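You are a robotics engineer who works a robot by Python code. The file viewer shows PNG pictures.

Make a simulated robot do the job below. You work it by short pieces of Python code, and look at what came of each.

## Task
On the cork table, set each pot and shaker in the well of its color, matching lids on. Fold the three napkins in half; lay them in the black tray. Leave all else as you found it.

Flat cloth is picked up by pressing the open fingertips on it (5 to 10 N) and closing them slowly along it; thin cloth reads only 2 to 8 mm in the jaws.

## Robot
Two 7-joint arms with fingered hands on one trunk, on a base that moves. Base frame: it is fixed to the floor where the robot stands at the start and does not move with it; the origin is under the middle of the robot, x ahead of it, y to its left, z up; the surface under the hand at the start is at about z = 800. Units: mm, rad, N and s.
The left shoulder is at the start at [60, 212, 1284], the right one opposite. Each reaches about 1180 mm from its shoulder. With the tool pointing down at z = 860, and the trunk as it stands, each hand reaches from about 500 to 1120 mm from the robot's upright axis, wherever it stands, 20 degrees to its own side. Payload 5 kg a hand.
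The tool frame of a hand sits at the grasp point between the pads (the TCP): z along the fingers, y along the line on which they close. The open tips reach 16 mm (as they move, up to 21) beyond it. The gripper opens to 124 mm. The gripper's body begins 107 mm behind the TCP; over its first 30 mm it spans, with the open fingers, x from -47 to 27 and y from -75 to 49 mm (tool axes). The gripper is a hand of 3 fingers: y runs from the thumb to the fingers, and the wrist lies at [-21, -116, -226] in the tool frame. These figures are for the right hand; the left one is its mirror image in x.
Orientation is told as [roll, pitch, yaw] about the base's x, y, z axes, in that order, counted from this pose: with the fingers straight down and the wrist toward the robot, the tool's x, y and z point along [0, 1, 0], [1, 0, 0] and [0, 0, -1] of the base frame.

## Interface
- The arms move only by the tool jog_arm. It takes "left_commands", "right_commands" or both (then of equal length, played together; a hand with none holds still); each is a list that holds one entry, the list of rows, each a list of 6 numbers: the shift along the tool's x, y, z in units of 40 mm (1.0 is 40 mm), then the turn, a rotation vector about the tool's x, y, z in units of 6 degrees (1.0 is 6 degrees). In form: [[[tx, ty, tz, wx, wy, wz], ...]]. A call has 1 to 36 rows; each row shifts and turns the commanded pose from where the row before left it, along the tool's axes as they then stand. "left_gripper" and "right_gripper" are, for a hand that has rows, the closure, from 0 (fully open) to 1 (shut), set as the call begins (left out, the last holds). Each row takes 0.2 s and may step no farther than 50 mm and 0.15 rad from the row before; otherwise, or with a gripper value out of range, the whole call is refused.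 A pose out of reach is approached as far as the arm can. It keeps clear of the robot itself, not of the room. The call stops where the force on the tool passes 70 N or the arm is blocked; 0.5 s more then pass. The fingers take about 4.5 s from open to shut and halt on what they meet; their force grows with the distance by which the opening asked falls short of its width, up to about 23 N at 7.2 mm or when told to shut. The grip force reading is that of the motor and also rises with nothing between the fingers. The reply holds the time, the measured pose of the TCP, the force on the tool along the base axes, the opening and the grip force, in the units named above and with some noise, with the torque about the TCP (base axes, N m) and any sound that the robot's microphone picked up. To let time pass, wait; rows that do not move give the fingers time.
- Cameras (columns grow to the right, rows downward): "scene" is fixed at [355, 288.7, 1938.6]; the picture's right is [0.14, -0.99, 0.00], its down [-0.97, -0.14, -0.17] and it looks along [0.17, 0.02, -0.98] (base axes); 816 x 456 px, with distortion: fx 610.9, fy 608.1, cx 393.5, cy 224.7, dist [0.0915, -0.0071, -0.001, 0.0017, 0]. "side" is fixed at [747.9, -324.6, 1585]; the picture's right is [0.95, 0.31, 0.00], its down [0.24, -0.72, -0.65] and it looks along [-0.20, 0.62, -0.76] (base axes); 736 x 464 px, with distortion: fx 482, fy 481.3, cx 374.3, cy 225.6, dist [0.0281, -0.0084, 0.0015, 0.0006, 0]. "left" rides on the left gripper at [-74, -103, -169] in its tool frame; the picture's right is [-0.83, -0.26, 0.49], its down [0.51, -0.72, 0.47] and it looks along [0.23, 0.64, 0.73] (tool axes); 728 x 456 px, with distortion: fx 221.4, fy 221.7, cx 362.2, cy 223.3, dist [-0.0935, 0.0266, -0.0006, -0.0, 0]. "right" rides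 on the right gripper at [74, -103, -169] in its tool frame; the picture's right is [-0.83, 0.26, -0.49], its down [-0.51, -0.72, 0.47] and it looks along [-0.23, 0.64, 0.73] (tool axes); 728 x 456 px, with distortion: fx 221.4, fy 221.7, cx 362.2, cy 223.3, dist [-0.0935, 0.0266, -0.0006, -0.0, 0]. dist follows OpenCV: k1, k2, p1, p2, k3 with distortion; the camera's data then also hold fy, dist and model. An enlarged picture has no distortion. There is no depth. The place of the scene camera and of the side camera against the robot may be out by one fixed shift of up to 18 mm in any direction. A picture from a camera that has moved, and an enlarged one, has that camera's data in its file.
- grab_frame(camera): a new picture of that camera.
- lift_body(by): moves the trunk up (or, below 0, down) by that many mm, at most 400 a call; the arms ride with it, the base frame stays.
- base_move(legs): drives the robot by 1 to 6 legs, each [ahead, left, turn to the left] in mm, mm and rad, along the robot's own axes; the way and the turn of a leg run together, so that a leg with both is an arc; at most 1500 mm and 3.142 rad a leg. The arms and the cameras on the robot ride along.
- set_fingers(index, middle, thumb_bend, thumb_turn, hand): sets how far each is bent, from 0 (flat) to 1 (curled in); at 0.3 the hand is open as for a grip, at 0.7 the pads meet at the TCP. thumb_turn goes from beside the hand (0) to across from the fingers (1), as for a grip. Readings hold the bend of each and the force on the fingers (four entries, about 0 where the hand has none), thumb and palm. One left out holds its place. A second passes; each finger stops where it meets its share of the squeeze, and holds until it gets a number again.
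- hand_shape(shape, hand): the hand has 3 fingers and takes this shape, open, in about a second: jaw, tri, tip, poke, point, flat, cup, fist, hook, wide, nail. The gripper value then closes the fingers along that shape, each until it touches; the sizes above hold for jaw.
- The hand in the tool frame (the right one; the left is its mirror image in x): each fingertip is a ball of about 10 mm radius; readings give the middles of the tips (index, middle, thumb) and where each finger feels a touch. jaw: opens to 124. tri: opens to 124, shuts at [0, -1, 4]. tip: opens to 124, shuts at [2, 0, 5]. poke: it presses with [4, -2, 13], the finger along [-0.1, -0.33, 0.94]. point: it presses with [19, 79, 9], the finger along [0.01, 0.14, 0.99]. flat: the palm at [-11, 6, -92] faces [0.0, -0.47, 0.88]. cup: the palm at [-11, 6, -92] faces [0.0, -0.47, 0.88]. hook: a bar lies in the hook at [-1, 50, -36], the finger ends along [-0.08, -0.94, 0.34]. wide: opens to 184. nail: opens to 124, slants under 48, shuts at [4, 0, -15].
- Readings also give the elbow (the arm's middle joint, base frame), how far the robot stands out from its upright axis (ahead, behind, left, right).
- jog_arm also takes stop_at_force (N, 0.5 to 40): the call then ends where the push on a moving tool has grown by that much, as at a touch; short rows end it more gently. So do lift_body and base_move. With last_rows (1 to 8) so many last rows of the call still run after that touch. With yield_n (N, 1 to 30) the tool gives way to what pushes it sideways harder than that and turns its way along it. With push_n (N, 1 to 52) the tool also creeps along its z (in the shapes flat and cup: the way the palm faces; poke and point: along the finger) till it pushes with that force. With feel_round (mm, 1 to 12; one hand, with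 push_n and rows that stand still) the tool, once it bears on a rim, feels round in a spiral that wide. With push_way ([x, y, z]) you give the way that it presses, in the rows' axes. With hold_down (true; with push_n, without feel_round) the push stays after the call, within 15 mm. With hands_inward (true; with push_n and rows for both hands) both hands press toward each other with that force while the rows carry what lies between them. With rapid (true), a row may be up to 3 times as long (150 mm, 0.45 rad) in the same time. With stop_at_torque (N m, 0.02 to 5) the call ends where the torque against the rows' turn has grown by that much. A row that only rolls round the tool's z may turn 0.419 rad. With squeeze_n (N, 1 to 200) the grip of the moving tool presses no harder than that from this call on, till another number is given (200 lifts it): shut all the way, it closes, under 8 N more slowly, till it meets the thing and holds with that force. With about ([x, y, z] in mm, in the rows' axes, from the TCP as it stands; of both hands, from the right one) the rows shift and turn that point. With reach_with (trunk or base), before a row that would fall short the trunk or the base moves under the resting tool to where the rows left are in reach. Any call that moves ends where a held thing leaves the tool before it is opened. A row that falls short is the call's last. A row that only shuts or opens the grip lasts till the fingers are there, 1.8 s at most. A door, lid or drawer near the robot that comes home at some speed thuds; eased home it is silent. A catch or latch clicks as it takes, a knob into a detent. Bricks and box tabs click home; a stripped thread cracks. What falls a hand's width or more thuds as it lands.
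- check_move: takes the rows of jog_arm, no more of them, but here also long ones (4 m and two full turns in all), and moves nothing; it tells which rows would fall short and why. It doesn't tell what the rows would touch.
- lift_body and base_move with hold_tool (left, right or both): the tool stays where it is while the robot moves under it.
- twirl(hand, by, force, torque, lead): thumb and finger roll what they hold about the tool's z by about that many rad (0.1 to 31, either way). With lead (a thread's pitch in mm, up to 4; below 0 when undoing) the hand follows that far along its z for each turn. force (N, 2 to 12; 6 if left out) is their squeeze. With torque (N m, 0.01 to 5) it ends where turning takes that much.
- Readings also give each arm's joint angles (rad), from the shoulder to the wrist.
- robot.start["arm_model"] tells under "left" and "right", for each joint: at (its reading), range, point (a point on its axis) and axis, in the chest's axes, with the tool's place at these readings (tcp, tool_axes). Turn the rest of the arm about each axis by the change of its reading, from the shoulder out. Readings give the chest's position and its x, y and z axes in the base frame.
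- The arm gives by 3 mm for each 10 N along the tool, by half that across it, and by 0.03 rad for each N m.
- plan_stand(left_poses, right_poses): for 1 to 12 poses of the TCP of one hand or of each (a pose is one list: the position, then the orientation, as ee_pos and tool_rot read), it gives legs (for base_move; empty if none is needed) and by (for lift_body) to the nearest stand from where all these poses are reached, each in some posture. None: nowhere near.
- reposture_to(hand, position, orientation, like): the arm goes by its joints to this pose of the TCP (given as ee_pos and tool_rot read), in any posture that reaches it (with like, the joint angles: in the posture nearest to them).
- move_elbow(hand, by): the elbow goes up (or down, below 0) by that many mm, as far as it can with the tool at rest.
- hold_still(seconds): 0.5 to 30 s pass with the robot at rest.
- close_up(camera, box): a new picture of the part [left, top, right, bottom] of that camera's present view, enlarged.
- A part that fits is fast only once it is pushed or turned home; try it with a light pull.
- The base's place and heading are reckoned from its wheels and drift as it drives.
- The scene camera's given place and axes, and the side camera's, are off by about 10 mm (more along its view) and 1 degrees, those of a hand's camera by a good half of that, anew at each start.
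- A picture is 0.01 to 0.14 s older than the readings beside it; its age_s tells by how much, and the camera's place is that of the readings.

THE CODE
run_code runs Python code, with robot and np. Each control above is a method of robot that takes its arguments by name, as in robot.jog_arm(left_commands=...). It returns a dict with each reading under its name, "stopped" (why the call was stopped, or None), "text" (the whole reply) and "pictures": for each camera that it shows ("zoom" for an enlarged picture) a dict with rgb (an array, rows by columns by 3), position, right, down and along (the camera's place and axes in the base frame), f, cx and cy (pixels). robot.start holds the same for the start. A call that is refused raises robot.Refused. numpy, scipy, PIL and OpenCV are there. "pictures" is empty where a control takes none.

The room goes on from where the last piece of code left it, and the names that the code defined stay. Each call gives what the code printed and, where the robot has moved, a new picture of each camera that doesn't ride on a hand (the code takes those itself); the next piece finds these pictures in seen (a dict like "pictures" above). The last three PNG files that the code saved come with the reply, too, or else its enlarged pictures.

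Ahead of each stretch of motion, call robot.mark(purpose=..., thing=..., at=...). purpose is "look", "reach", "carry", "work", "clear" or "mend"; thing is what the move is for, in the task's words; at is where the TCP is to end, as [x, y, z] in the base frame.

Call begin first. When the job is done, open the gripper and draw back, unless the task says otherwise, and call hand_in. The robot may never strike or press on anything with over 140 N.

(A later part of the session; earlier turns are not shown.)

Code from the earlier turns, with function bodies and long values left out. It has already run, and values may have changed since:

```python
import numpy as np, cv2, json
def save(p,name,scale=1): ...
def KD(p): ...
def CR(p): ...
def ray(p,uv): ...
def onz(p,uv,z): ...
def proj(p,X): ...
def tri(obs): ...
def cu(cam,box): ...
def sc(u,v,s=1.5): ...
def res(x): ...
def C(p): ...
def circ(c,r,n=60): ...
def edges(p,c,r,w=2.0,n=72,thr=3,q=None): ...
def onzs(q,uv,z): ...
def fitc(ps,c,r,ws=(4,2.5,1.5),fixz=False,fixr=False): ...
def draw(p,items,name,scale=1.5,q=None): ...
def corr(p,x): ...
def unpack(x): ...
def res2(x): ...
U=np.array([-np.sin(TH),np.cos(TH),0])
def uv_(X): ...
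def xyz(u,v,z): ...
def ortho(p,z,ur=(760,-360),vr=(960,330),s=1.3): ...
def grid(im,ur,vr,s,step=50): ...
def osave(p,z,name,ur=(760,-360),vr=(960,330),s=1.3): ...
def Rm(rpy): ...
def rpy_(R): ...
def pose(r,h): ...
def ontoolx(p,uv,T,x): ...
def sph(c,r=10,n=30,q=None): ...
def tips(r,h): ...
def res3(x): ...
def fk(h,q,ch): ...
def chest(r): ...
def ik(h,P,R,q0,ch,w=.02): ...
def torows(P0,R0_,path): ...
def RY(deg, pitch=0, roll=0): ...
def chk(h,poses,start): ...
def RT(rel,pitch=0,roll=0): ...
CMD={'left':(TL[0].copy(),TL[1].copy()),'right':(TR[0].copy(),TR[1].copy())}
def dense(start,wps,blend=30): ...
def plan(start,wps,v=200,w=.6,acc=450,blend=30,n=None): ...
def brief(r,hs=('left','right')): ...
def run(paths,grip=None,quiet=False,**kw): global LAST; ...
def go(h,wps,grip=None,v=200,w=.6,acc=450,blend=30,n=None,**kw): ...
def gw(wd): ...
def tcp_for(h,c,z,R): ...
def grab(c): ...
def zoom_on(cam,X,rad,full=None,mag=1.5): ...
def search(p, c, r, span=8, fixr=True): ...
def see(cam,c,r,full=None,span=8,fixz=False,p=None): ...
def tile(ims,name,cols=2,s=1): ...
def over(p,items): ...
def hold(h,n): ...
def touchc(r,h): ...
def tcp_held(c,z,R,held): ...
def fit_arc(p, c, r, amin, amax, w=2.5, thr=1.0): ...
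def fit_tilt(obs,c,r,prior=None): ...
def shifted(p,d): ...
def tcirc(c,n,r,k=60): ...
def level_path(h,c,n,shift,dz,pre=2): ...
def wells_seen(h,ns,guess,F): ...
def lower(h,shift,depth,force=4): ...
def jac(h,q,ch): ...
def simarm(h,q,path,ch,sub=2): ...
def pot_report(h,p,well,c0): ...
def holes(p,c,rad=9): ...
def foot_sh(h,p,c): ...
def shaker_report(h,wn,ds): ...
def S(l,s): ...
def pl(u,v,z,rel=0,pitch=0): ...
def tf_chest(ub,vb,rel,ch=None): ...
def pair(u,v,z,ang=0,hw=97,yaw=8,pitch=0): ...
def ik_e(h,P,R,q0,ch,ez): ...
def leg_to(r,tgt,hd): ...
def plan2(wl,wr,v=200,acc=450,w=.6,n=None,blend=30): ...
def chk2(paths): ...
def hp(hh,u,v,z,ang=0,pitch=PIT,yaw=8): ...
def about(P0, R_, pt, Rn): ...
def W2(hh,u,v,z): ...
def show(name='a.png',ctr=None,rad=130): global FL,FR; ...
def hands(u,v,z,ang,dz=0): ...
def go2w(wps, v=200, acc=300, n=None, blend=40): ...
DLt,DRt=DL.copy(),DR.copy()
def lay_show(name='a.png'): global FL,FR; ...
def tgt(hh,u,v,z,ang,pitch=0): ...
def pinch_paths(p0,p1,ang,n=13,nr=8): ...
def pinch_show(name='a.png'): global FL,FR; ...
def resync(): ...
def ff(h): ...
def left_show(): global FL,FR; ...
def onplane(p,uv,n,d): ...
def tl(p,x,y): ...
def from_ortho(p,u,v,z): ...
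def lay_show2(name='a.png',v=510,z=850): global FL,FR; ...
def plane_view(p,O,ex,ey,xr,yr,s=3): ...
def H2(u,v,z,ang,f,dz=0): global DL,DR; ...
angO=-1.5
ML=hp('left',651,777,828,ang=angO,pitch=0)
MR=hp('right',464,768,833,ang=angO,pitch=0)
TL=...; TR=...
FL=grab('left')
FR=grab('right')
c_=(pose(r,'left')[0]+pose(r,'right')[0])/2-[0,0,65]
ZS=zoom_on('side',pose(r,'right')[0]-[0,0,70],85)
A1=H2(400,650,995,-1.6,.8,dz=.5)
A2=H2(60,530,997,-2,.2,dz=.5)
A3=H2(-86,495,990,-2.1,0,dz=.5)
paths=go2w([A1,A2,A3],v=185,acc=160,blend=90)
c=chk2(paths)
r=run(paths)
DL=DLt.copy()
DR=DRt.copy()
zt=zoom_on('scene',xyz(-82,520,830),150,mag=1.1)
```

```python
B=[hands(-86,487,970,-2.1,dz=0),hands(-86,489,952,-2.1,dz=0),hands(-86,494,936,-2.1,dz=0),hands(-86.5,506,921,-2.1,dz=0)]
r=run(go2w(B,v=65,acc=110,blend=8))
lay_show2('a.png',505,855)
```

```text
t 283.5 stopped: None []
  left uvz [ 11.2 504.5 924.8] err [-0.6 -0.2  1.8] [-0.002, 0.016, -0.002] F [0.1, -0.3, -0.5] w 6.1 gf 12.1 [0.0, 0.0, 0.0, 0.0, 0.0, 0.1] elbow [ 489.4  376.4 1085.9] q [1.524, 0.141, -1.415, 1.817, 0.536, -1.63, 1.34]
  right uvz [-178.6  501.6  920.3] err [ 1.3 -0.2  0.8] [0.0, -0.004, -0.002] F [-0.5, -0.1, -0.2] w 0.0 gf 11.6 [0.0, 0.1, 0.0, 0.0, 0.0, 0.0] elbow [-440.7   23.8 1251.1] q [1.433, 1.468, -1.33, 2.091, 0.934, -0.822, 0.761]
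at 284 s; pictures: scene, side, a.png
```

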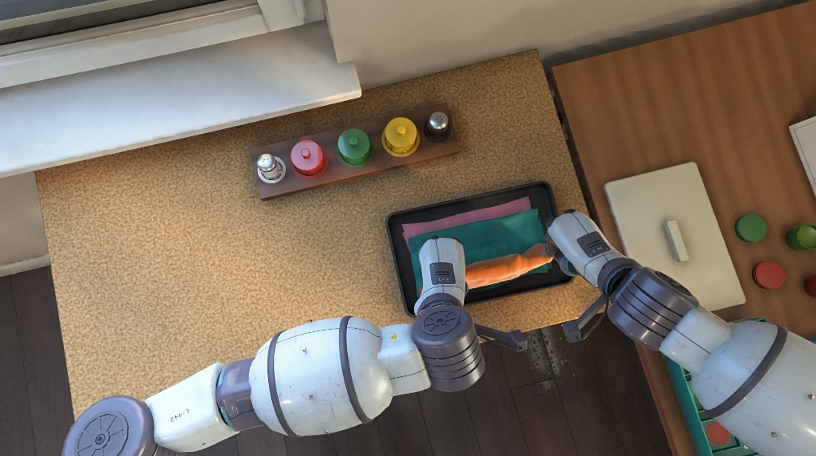

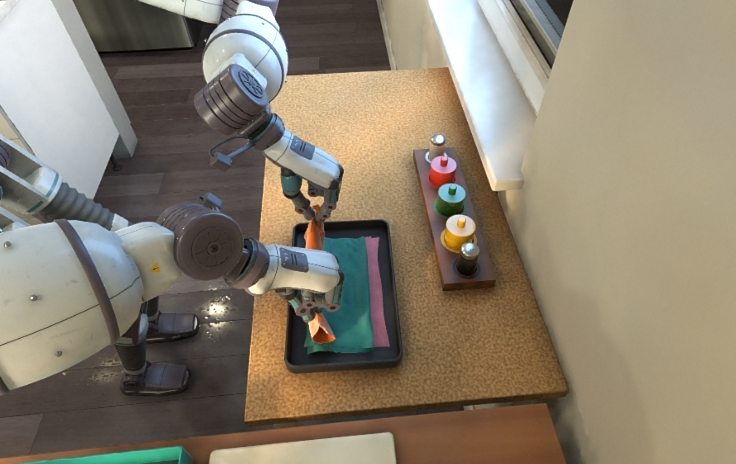

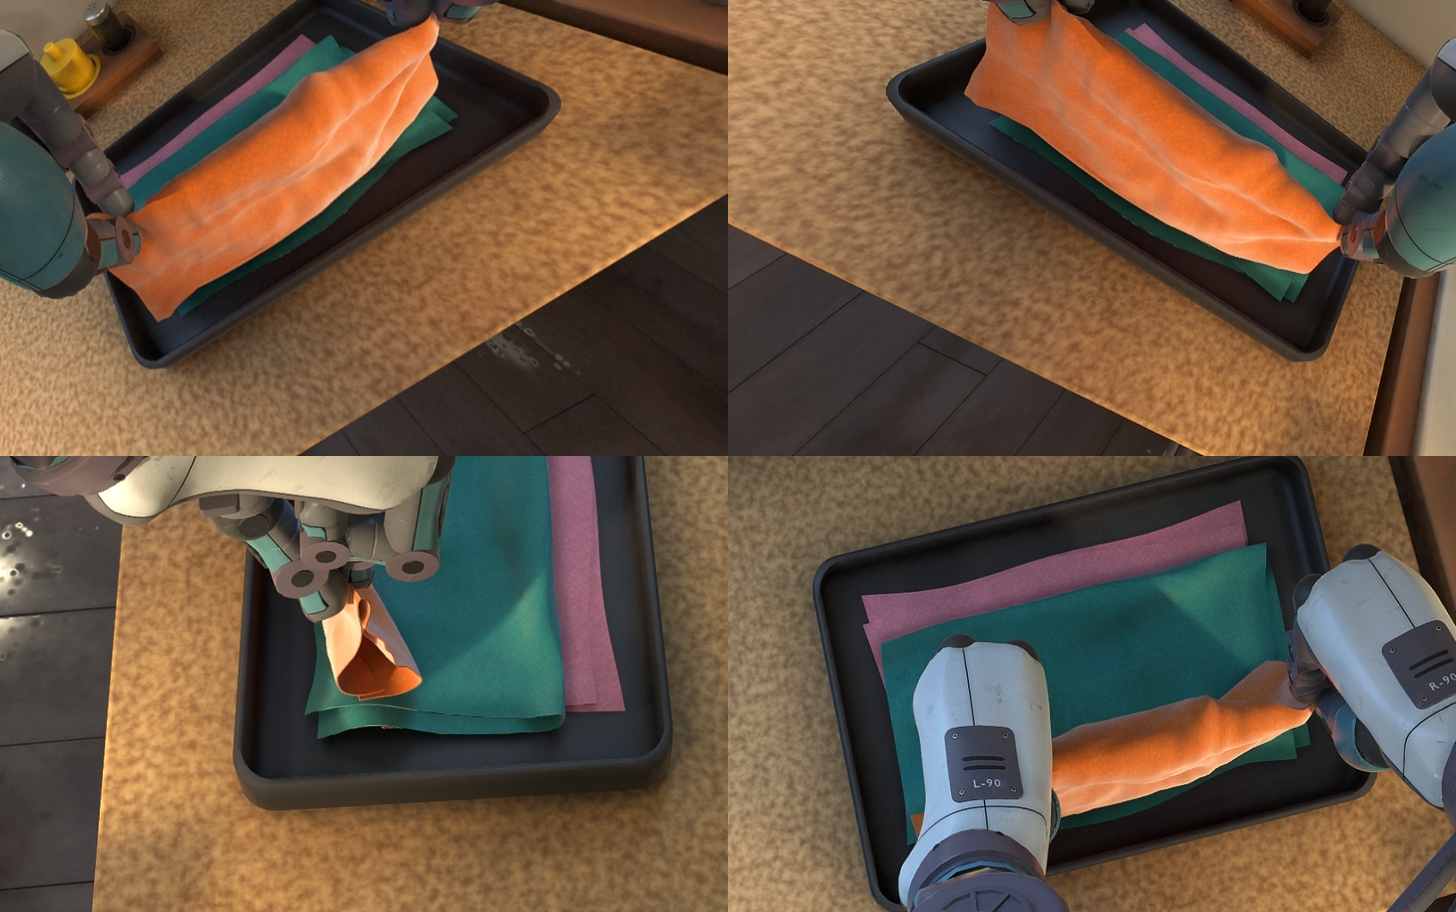

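```python
ZS=zoom_on('side',xyz(-205,505,850),38); save(ZS,'b.png',1.6)
tile([zoom_on('left',xyz(20,490,835)+DL,50,FL)['rgb'],zoom_on('right',xyz(-170,490,835)+DR,50,FR)['rgb'],zoom_on('right',xyz(10,490,845)+DR,55,FR)['rgb'],zoom_on('left',xyz(-170,490,845)+DL,55,FL)['rgb']],'a.png')
zt=zoom_on('scene',xyz(-82,520,830),150,mag=1.1)
osave(zt,830,'o.png',(100,-270),(600,420),3.5)
```

```text
at 284 s; pictures: b.png, a.png, o.png
```

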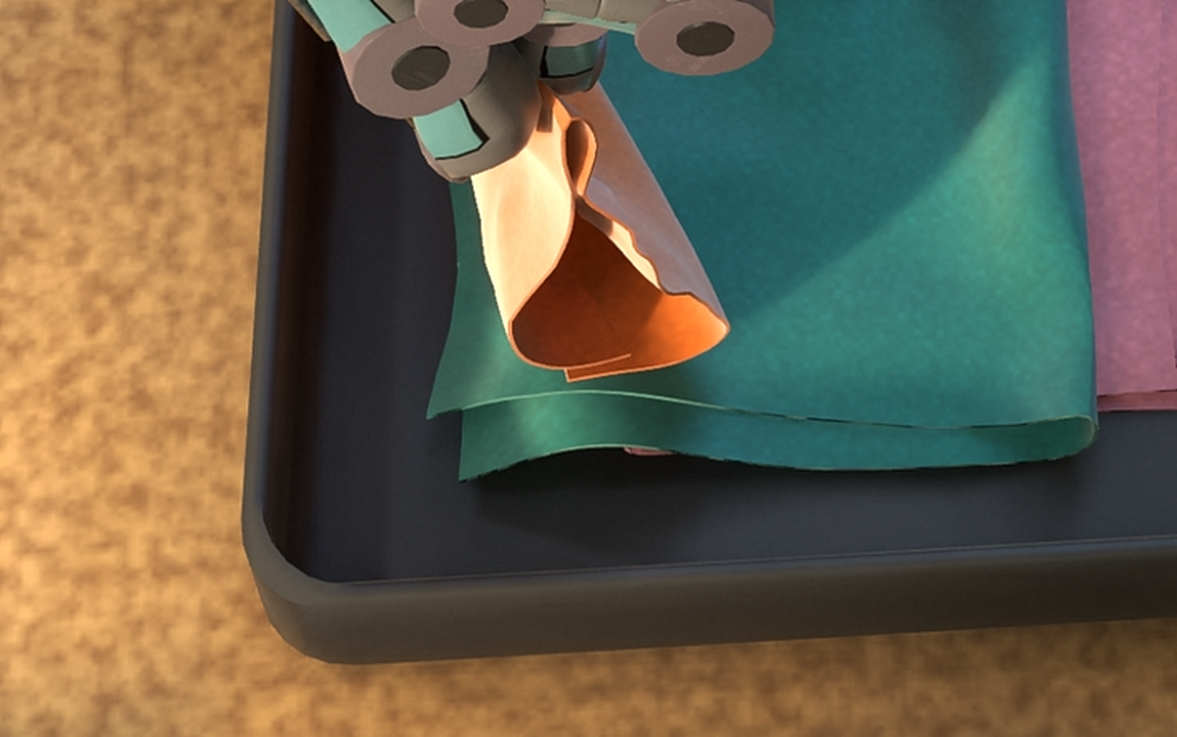

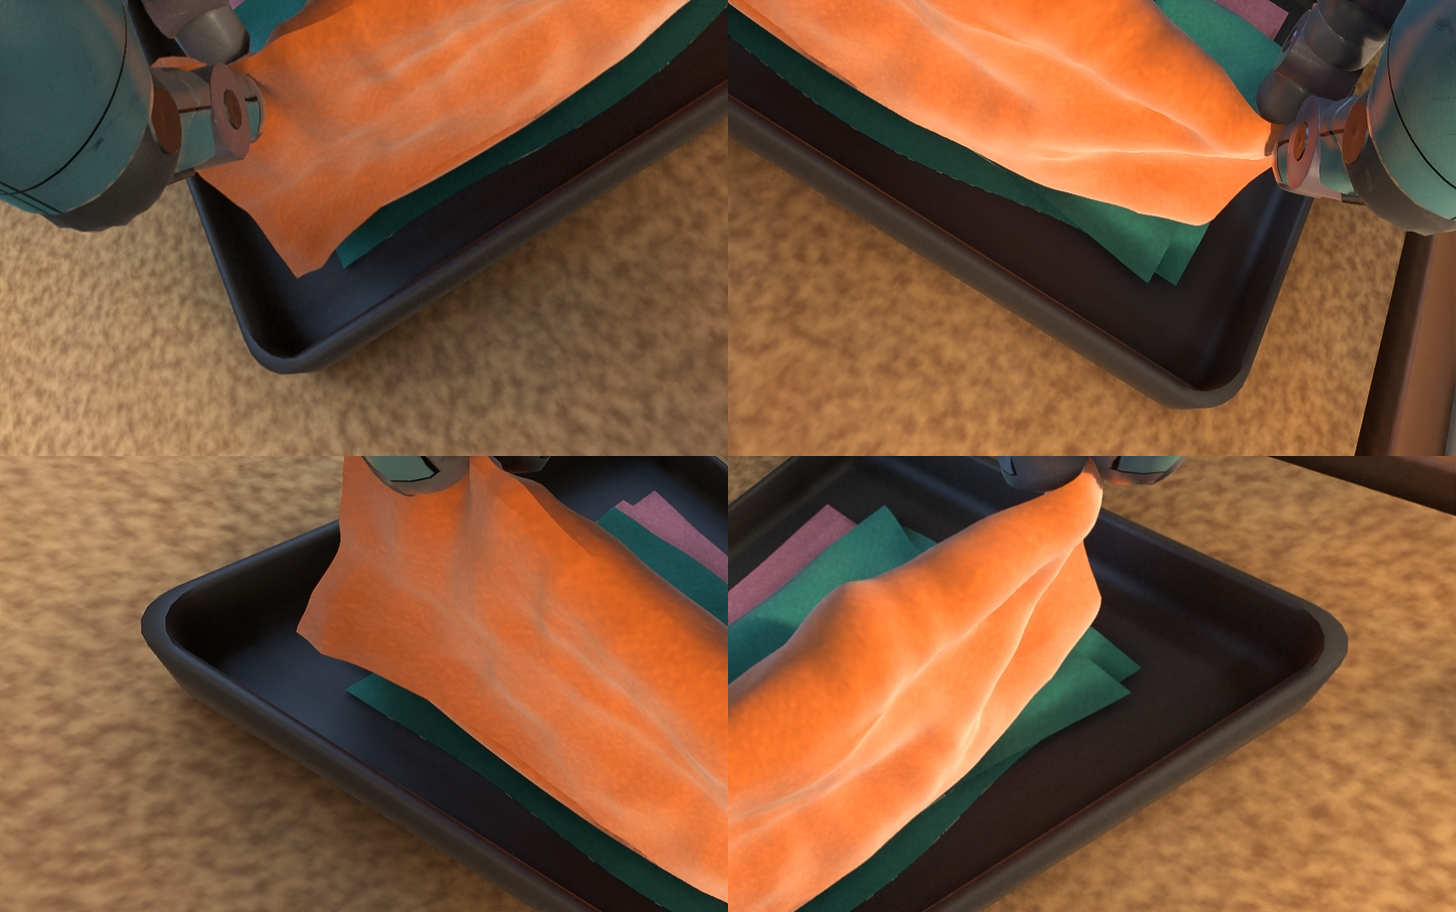

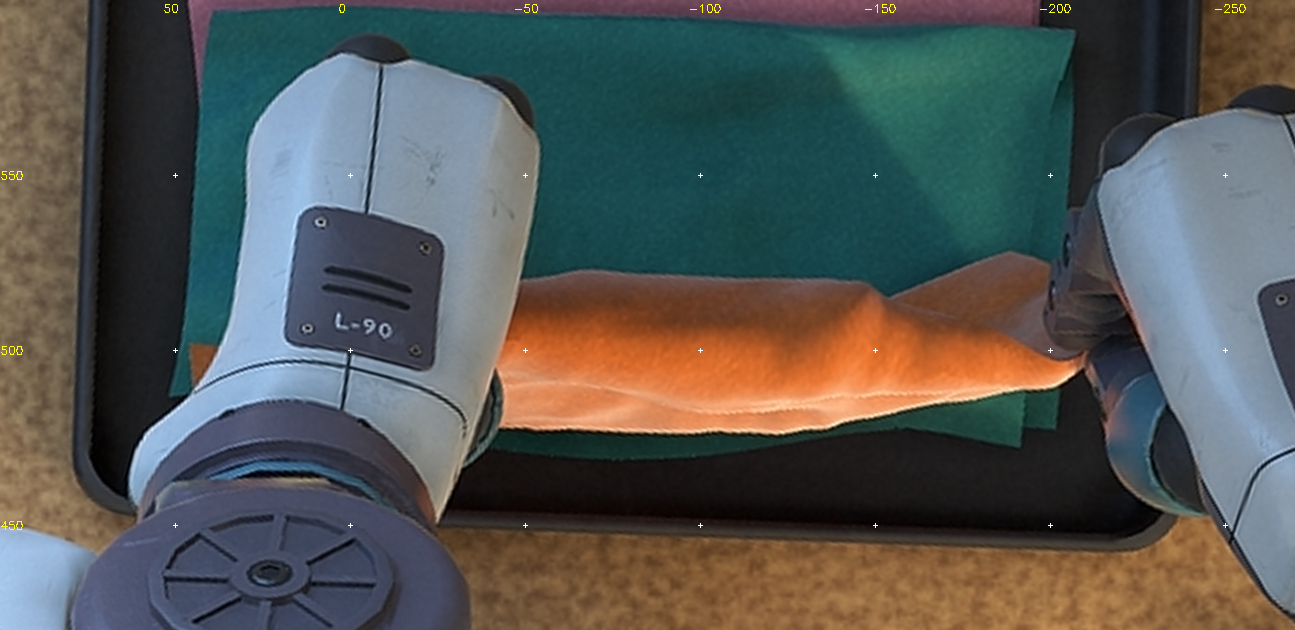

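```python
robot.mark(purpose='mend',thing='orange napkin',at=hands(-87,520,943,-2.1)['left'][0].tolist())
B=[hands(-86.5,509,939,-2.1,dz=-1),hands(-87,520,943,-2.1,dz=-1)]
r=run(go2w(B,v=40,acc=90,blend=8))
def edge_show():
    global FL,FR
    FL=grab('left');FR=grab('right'); c_=xyz(-85,510,850)
    ZS=zoom_on('side',xyz(-205,525,860),48)
    tile([zoom_on('left',c_+DL,130,FL,mag=1.1)['rgb'],zoom_on('right',c_+DR,130,FR,mag=1.1)['rgb'],ZS['rgb'],zoom_on('scene',xyz(-85,525,825),100,mag=1.1)['rgb']],'a.png')
edge_show()
```

```text
t 285.4 stopped: None []
  left uvz [ 10.8 518.9 945.8] err [-0.3  0.1  1.8] [-0.001, 0.014, -0.002] F [0.2, -0.2, -0.4] w 6.1 gf 12.3 [0.1, 0.1, 0.1, 0.1, 0.0, 0.0] elbow [ 487.4  381.1 1096. ] q [1.546, 0.136, -1.384, 1.798, 0.562, -1.637, 1.311]
  right uvz [-178.5  515.3  943.3] err [0.9 0.3 0.8] [0.0, -0.004, -0.002] F [-0.8, 0.0, -0.2] w 0.0 gf 11.8 [0.1, 0.0, 0.0, 0.0, 0.0, 0.1] elbow [-439.4   30.7 1251. ] q [1.459, 1.452, -1.297, 2.073, 0.99, -0.862, 0.719]
at 286 s; pictures: scene, side, a.png
```

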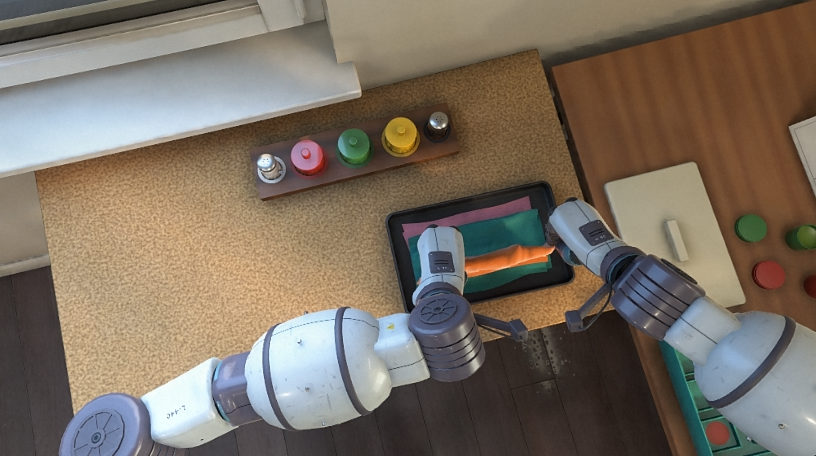

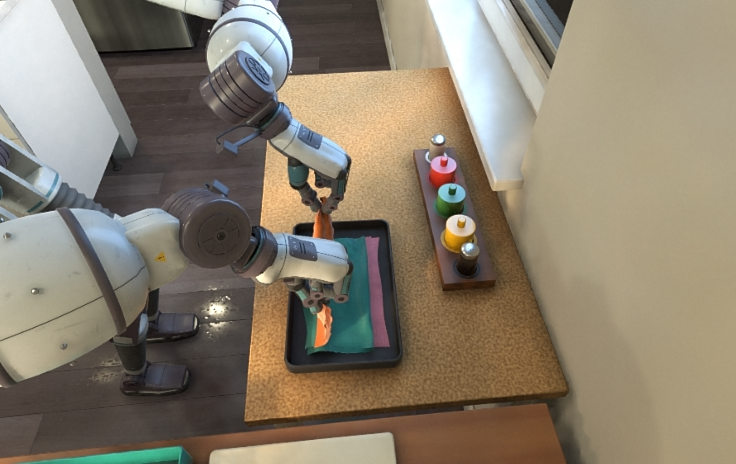

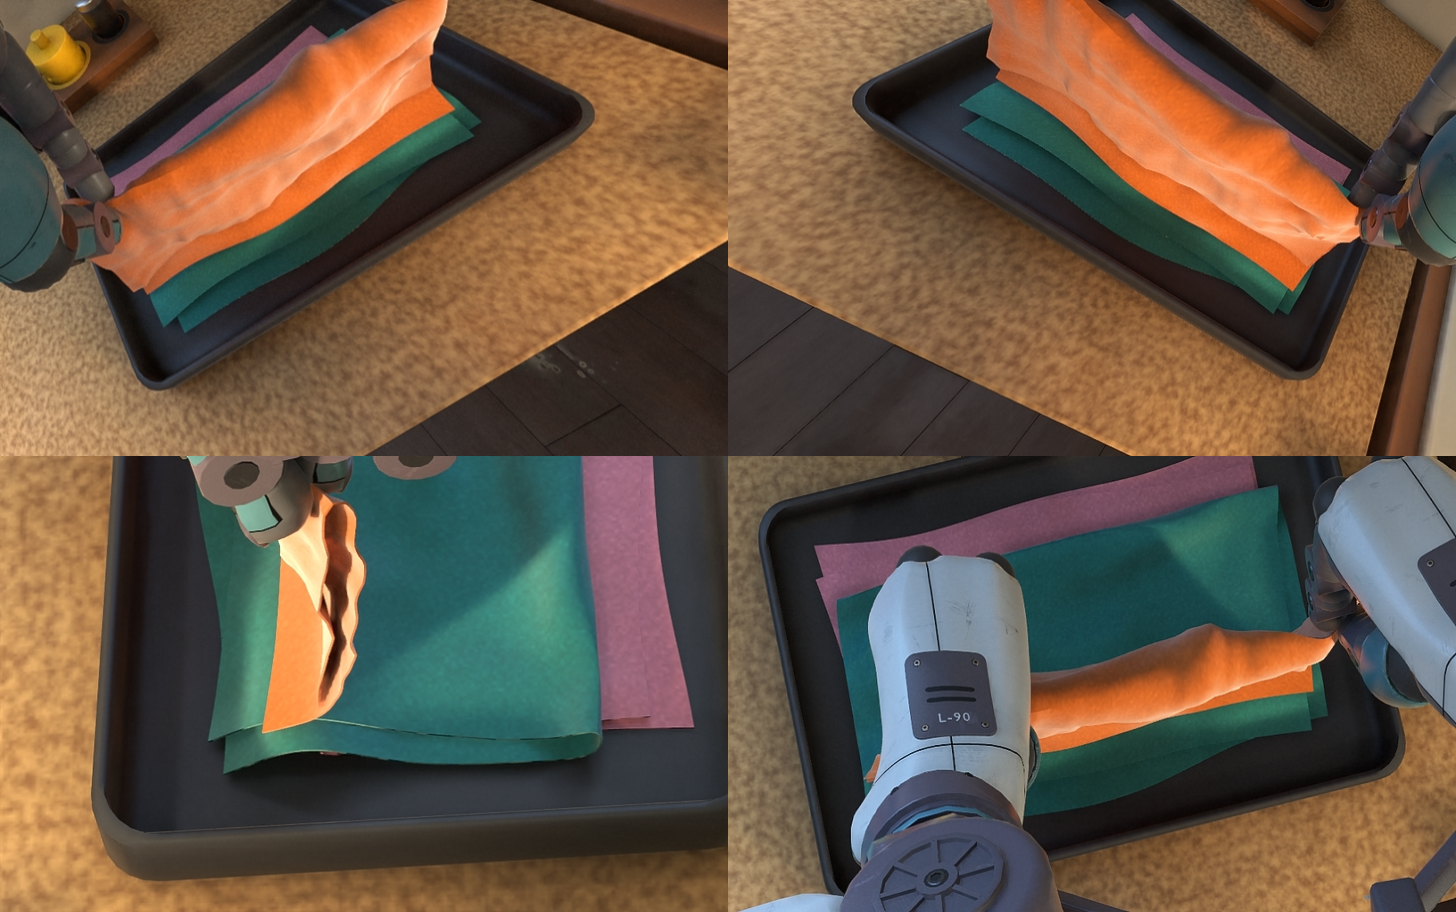

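```python
ZS=zoom_on('side',xyz(-205,510,850),30); save(ZS,'b.png',1.6)
tile([zoom_on('left',xyz(20,500,835)+DL,45,FL)['rgb'],zoom_on('right',xyz(-170,500,835)+DR,45,FR)['rgb'],zoom_on('right',xyz(10,500,840)+DR,45,FR)['rgb'],zoom_on('left',xyz(-170,500,840)+DL,45,FL)['rgb']],'a.png')
ur4=(90,-250);vr4=(560,440)
save(np.vstack([grid(ortho(shifted(FL,DL),826,ur4,vr4,3.5),ur4,vr4,3.5,20),grid(ortho(shifted(FR,DR),826,ur4,vr4,3.5),ur4,vr4,3.5,20)]),'o.png')
```

```text
at 286 s; pictures: b.png, a.png, o.png
```

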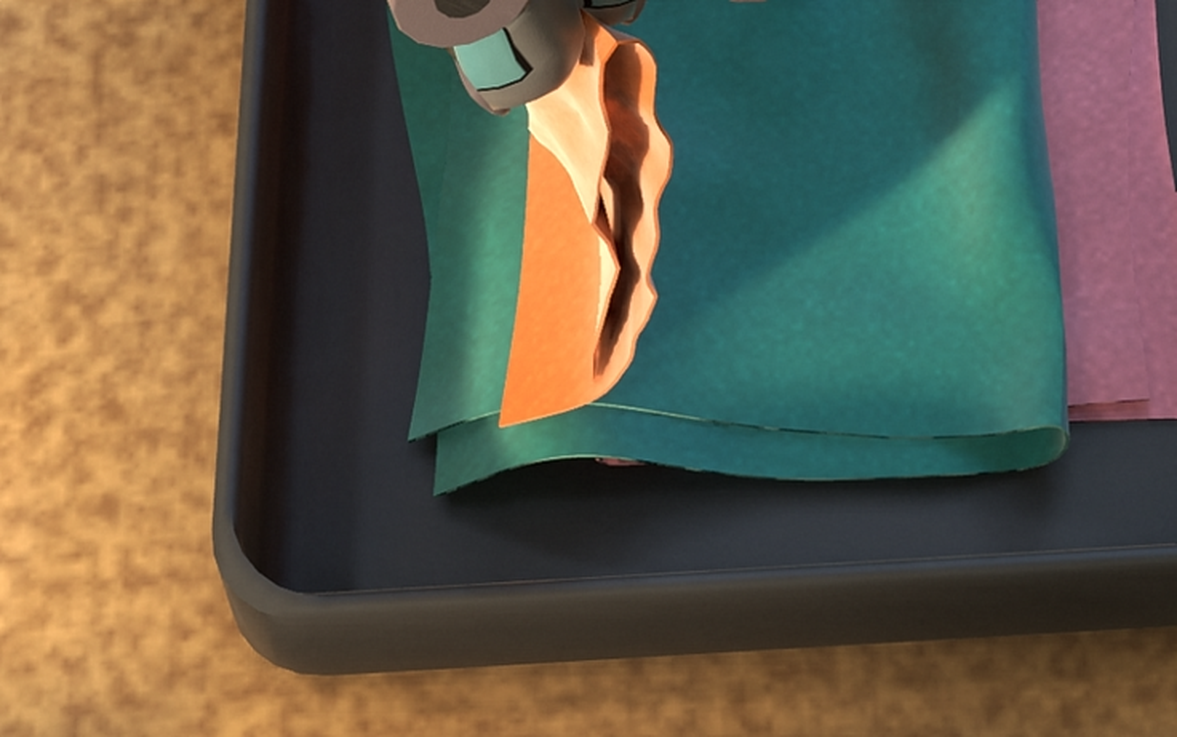

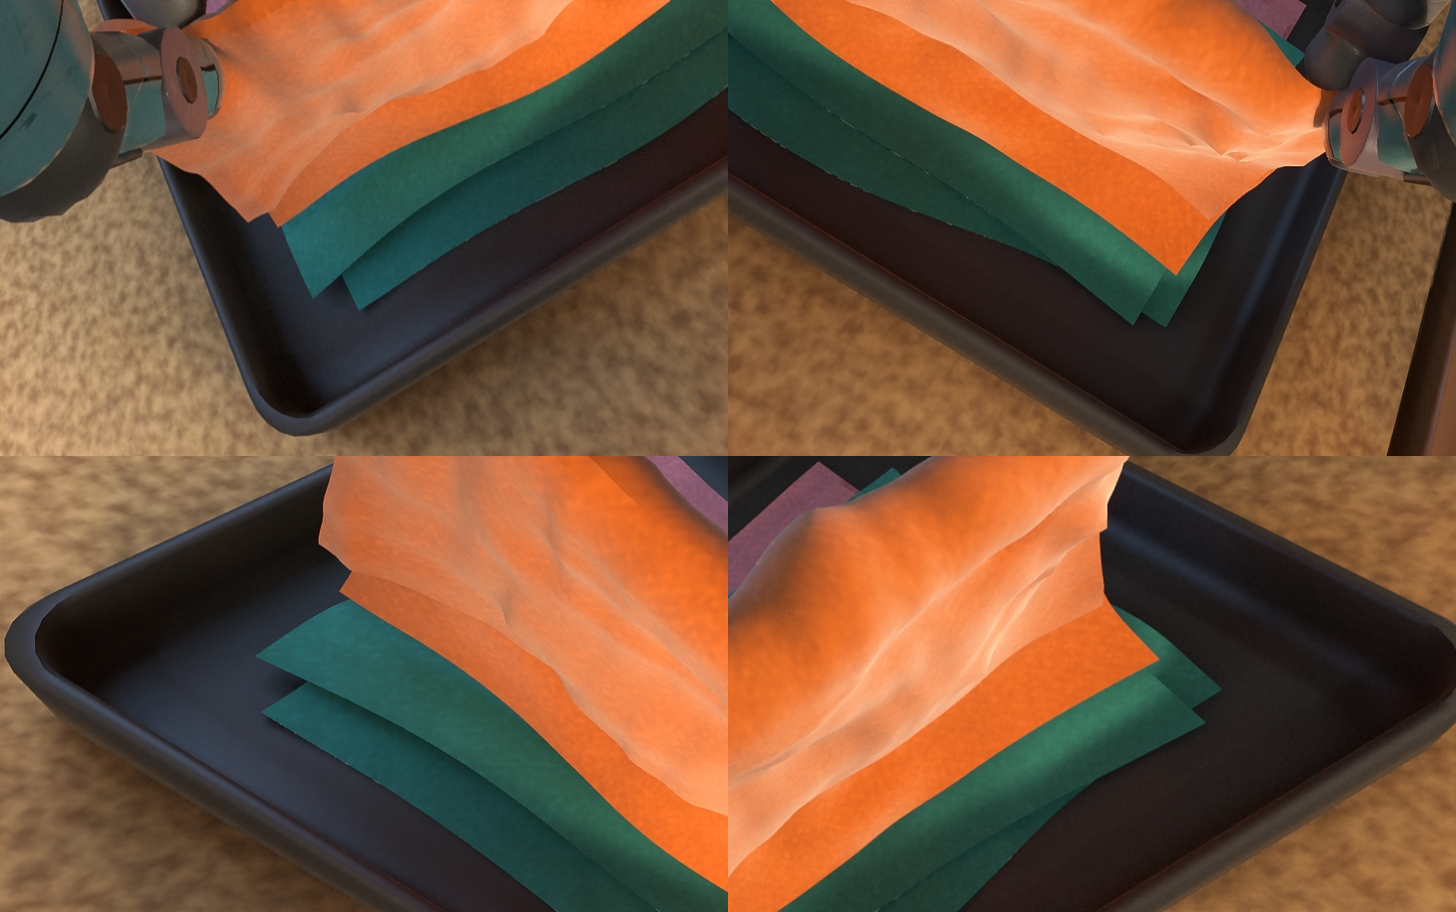

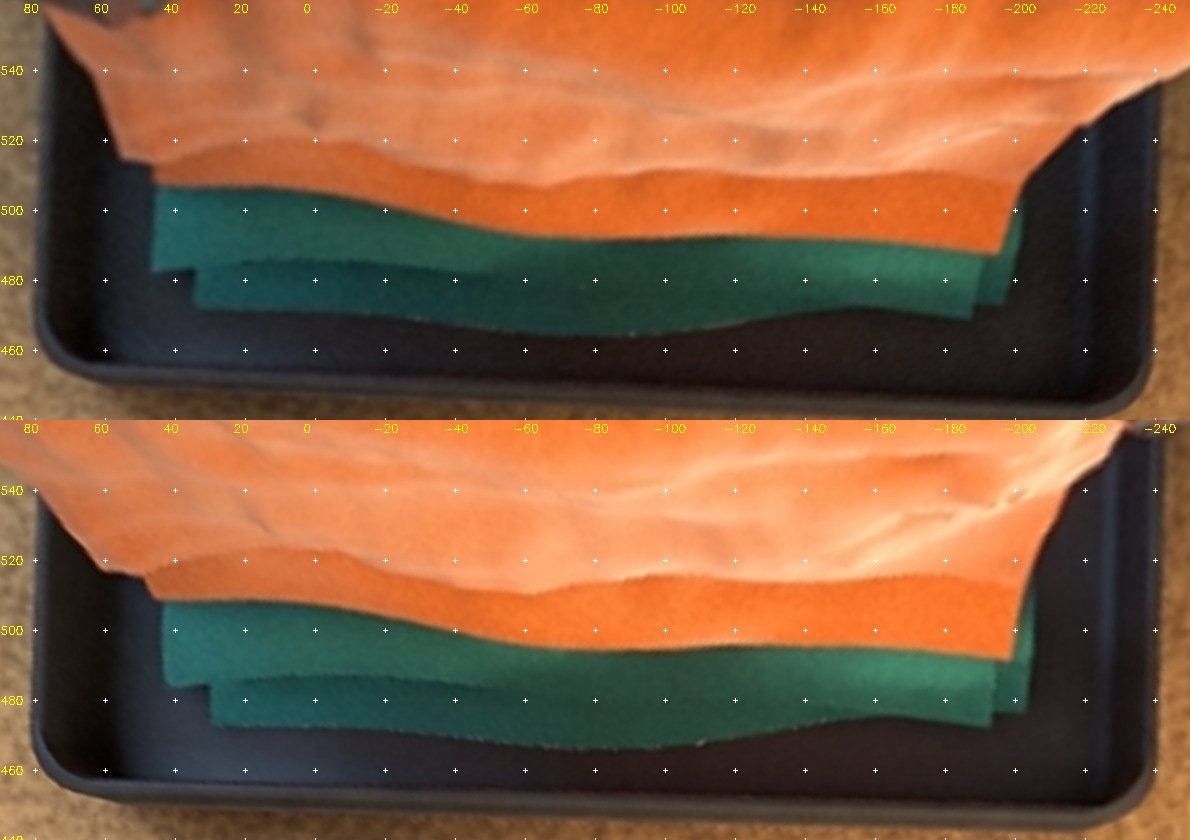

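```python
robot.mark(purpose='carry',thing='orange napkin',at=hands(-89,605,853,-2.1)['left'][0].tolist())
B=[hands(-87,530,935,-2.1,dz=-3),hands(-87.5,545,922,-2.1,dz=-3)]
r=run(go2w(B,v=50,acc=100,blend=8))
edge_show()
```

```text
t 287.4 stopped: None []
  left uvz [ 10.  543.1 922.4] err [-0.9 -0.5  1.4] [-0.001, 0.014, -0.002] F [0.5, 0.1, -0.4] w 6.1 gf 11.9 [0.0, 0.0, 0.0, 0.0, 0.0, 0.0] elbow [ 486.   379.5 1092.1] q [1.538, 0.134, -1.4, 1.728, 0.55, -1.567, 1.286]
  right uvz [-179.1  540.9  924.2] err [1.5 0.4 0.7] [0.0, -0.004, -0.002] F [-0.6, 0.0, -0.3] w 0.0 gf 12.1 [0.1, 0.0, 0.1, 0.0, 0.0, 0.0] elbow [-433.6   52.9 1235.9] q [1.445, 1.396, -1.297, 2.002, 0.977, -0.848, 0.703]
at 287 s; pictures: scene, side, a.png
```

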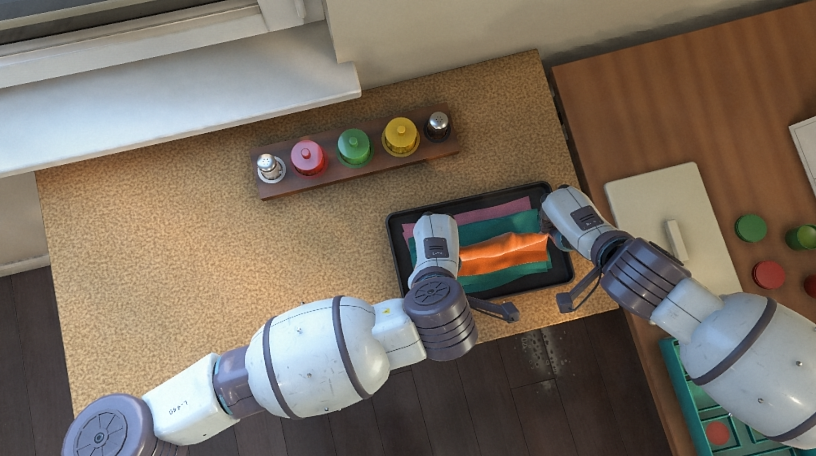

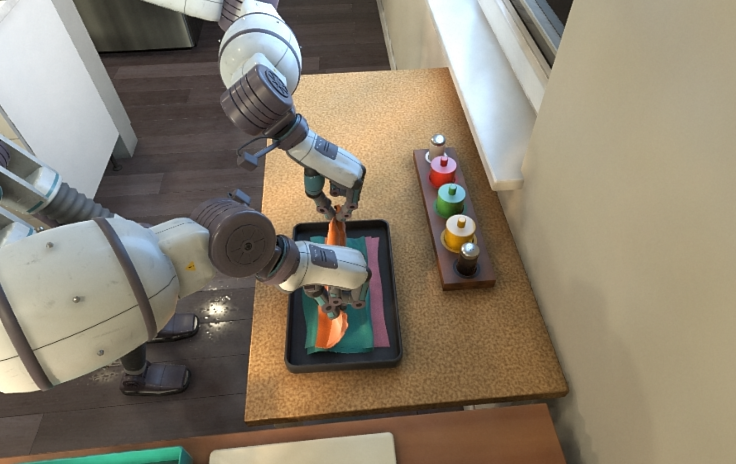

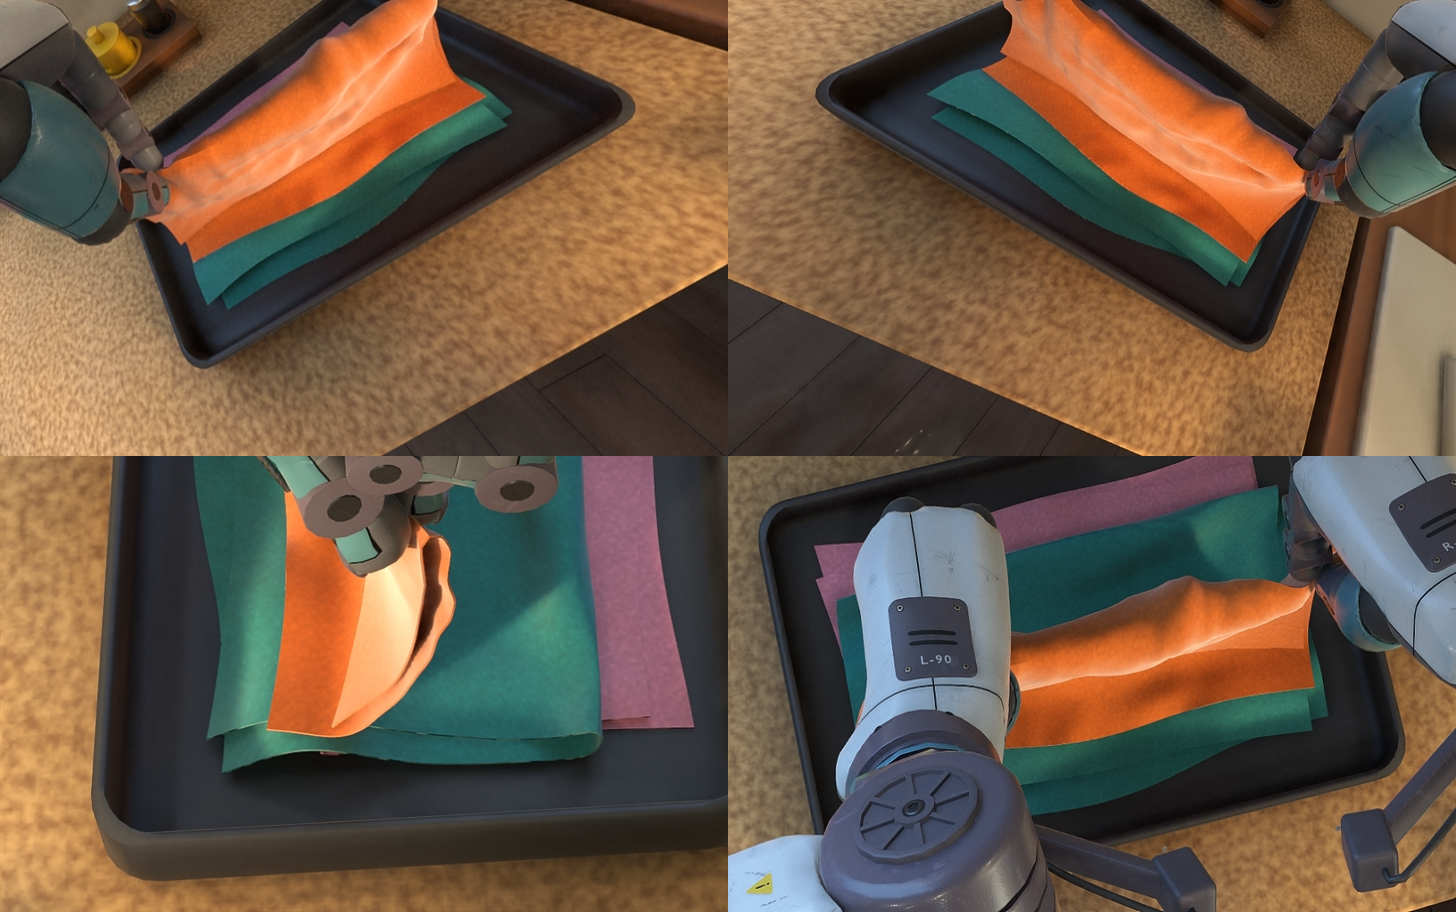

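```python
def edge_ortho(name='o.png',z=826):
    save(np.vstack([grid(ortho(shifted(FL,DL),z,ur4,vr4,3.5),ur4,vr4,3.5,20),grid(ortho(shifted(FR,DR),z,ur4,vr4,3.5),ur4,vr4,3.5,20)]),name)
edge_ortho()
```

```text
at 287 s; pictures: o.png
```

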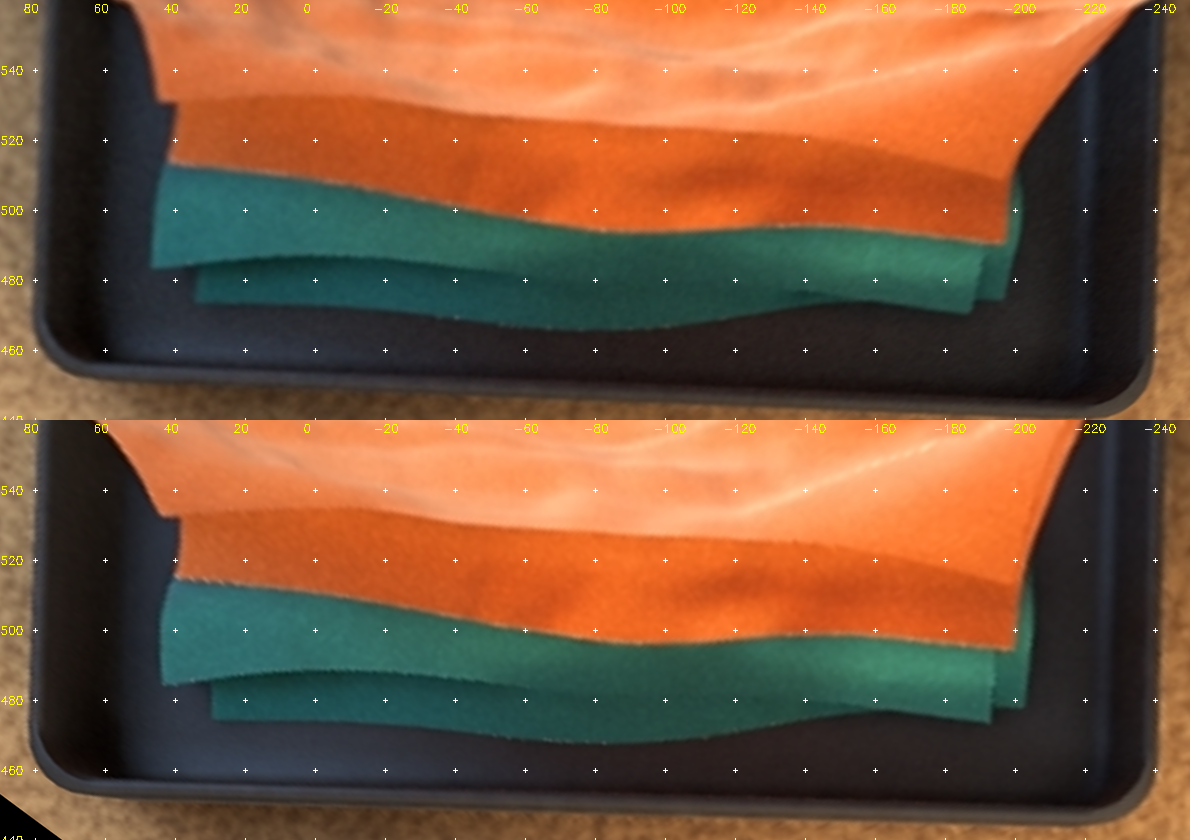

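```python
robot.mark(purpose='mend',thing='orange napkin',at=hands(-86,487,936,-2.1,dz=-4.5)['left'][0].tolist())
B=[hands(-87,512,956,-2.1,dz=-4),hands(-86,484,980,-2.1,dz=-4.5)]
r=run(go2w(B,v=60,acc=90,blend=15))
B=[hands(-86,483,962,-2.1,dz=-4.5),hands(-86,486,947,-2.1,dz=-4.5),hands(-86,489,938,-2.1,dz=-4.5)]
r=run(go2w(B,v=50,acc=90,blend=6))
edge_show(); edge_ortho()
save(zoom_on('side',xyz(-205,495,850),30),'b.png',1.4)
```

```text
t 290.0 stopped: None []
  left uvz [ 11.9 482.9 979.9] err [-0.3  0.2  2.4] [-0.003, 0.014, -0.002] F [0.6, -0.1, -0.5] w 6.1 gf 11.3 [0.0, 0.0, 0.0, 0.0, 0.1, 0.0] elbow [ 484.3  386.2 1106. ] q [1.571, 0.129, -1.365, 1.894, 0.592, -1.735, 1.356]
  right uvz [-177.8  479.   983.7] err [ 0.6 -0.1  0.7] [-0.001, 0.002, 0.006] F [-0.5, -0.2, -0.3] w 0.0 gf 11.9 [0.0, 0.0, 0.0, 0.0, 0.1, 0.1] elbow [-445.1   -4.2 1272.1] q [1.468, 1.539, -1.243, 2.173, 1.059, -0.904, 0.7]
t 291.8 stopped: None []
  left uvz [ 11.8 487.4 937.3] err [-0.7 -0.2  1.8] [-0.002, 0.016, -0.002] F [0.5, -0.1, -0.5] w 6.1 gf 12.1 [0.1, 0.0, 0.0, 0.1, 0.1, 0.0] elbow [ 488.6  378.4 1087.8] q [1.532, 0.14, -1.408, 1.864, 0.546, -1.676, 1.361]
  right uvz [-178.2  484.   941.5] err [ 0.9 -0.5  0.5] [-0.001, 0.002, 0.006] F [-0.9, 0.0, 0.1] w 0.0 gf 11.9 [0.1, 0.0, 0.0, 0.0, 0.1, 0.1] elbow [-444.     5.9 1261.1] q [1.412, 1.511, -1.272, 2.14, 0.977, -0.845, 0.737]
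at 292 s; pictures: scene, side, a.png, o.png, b.png
```

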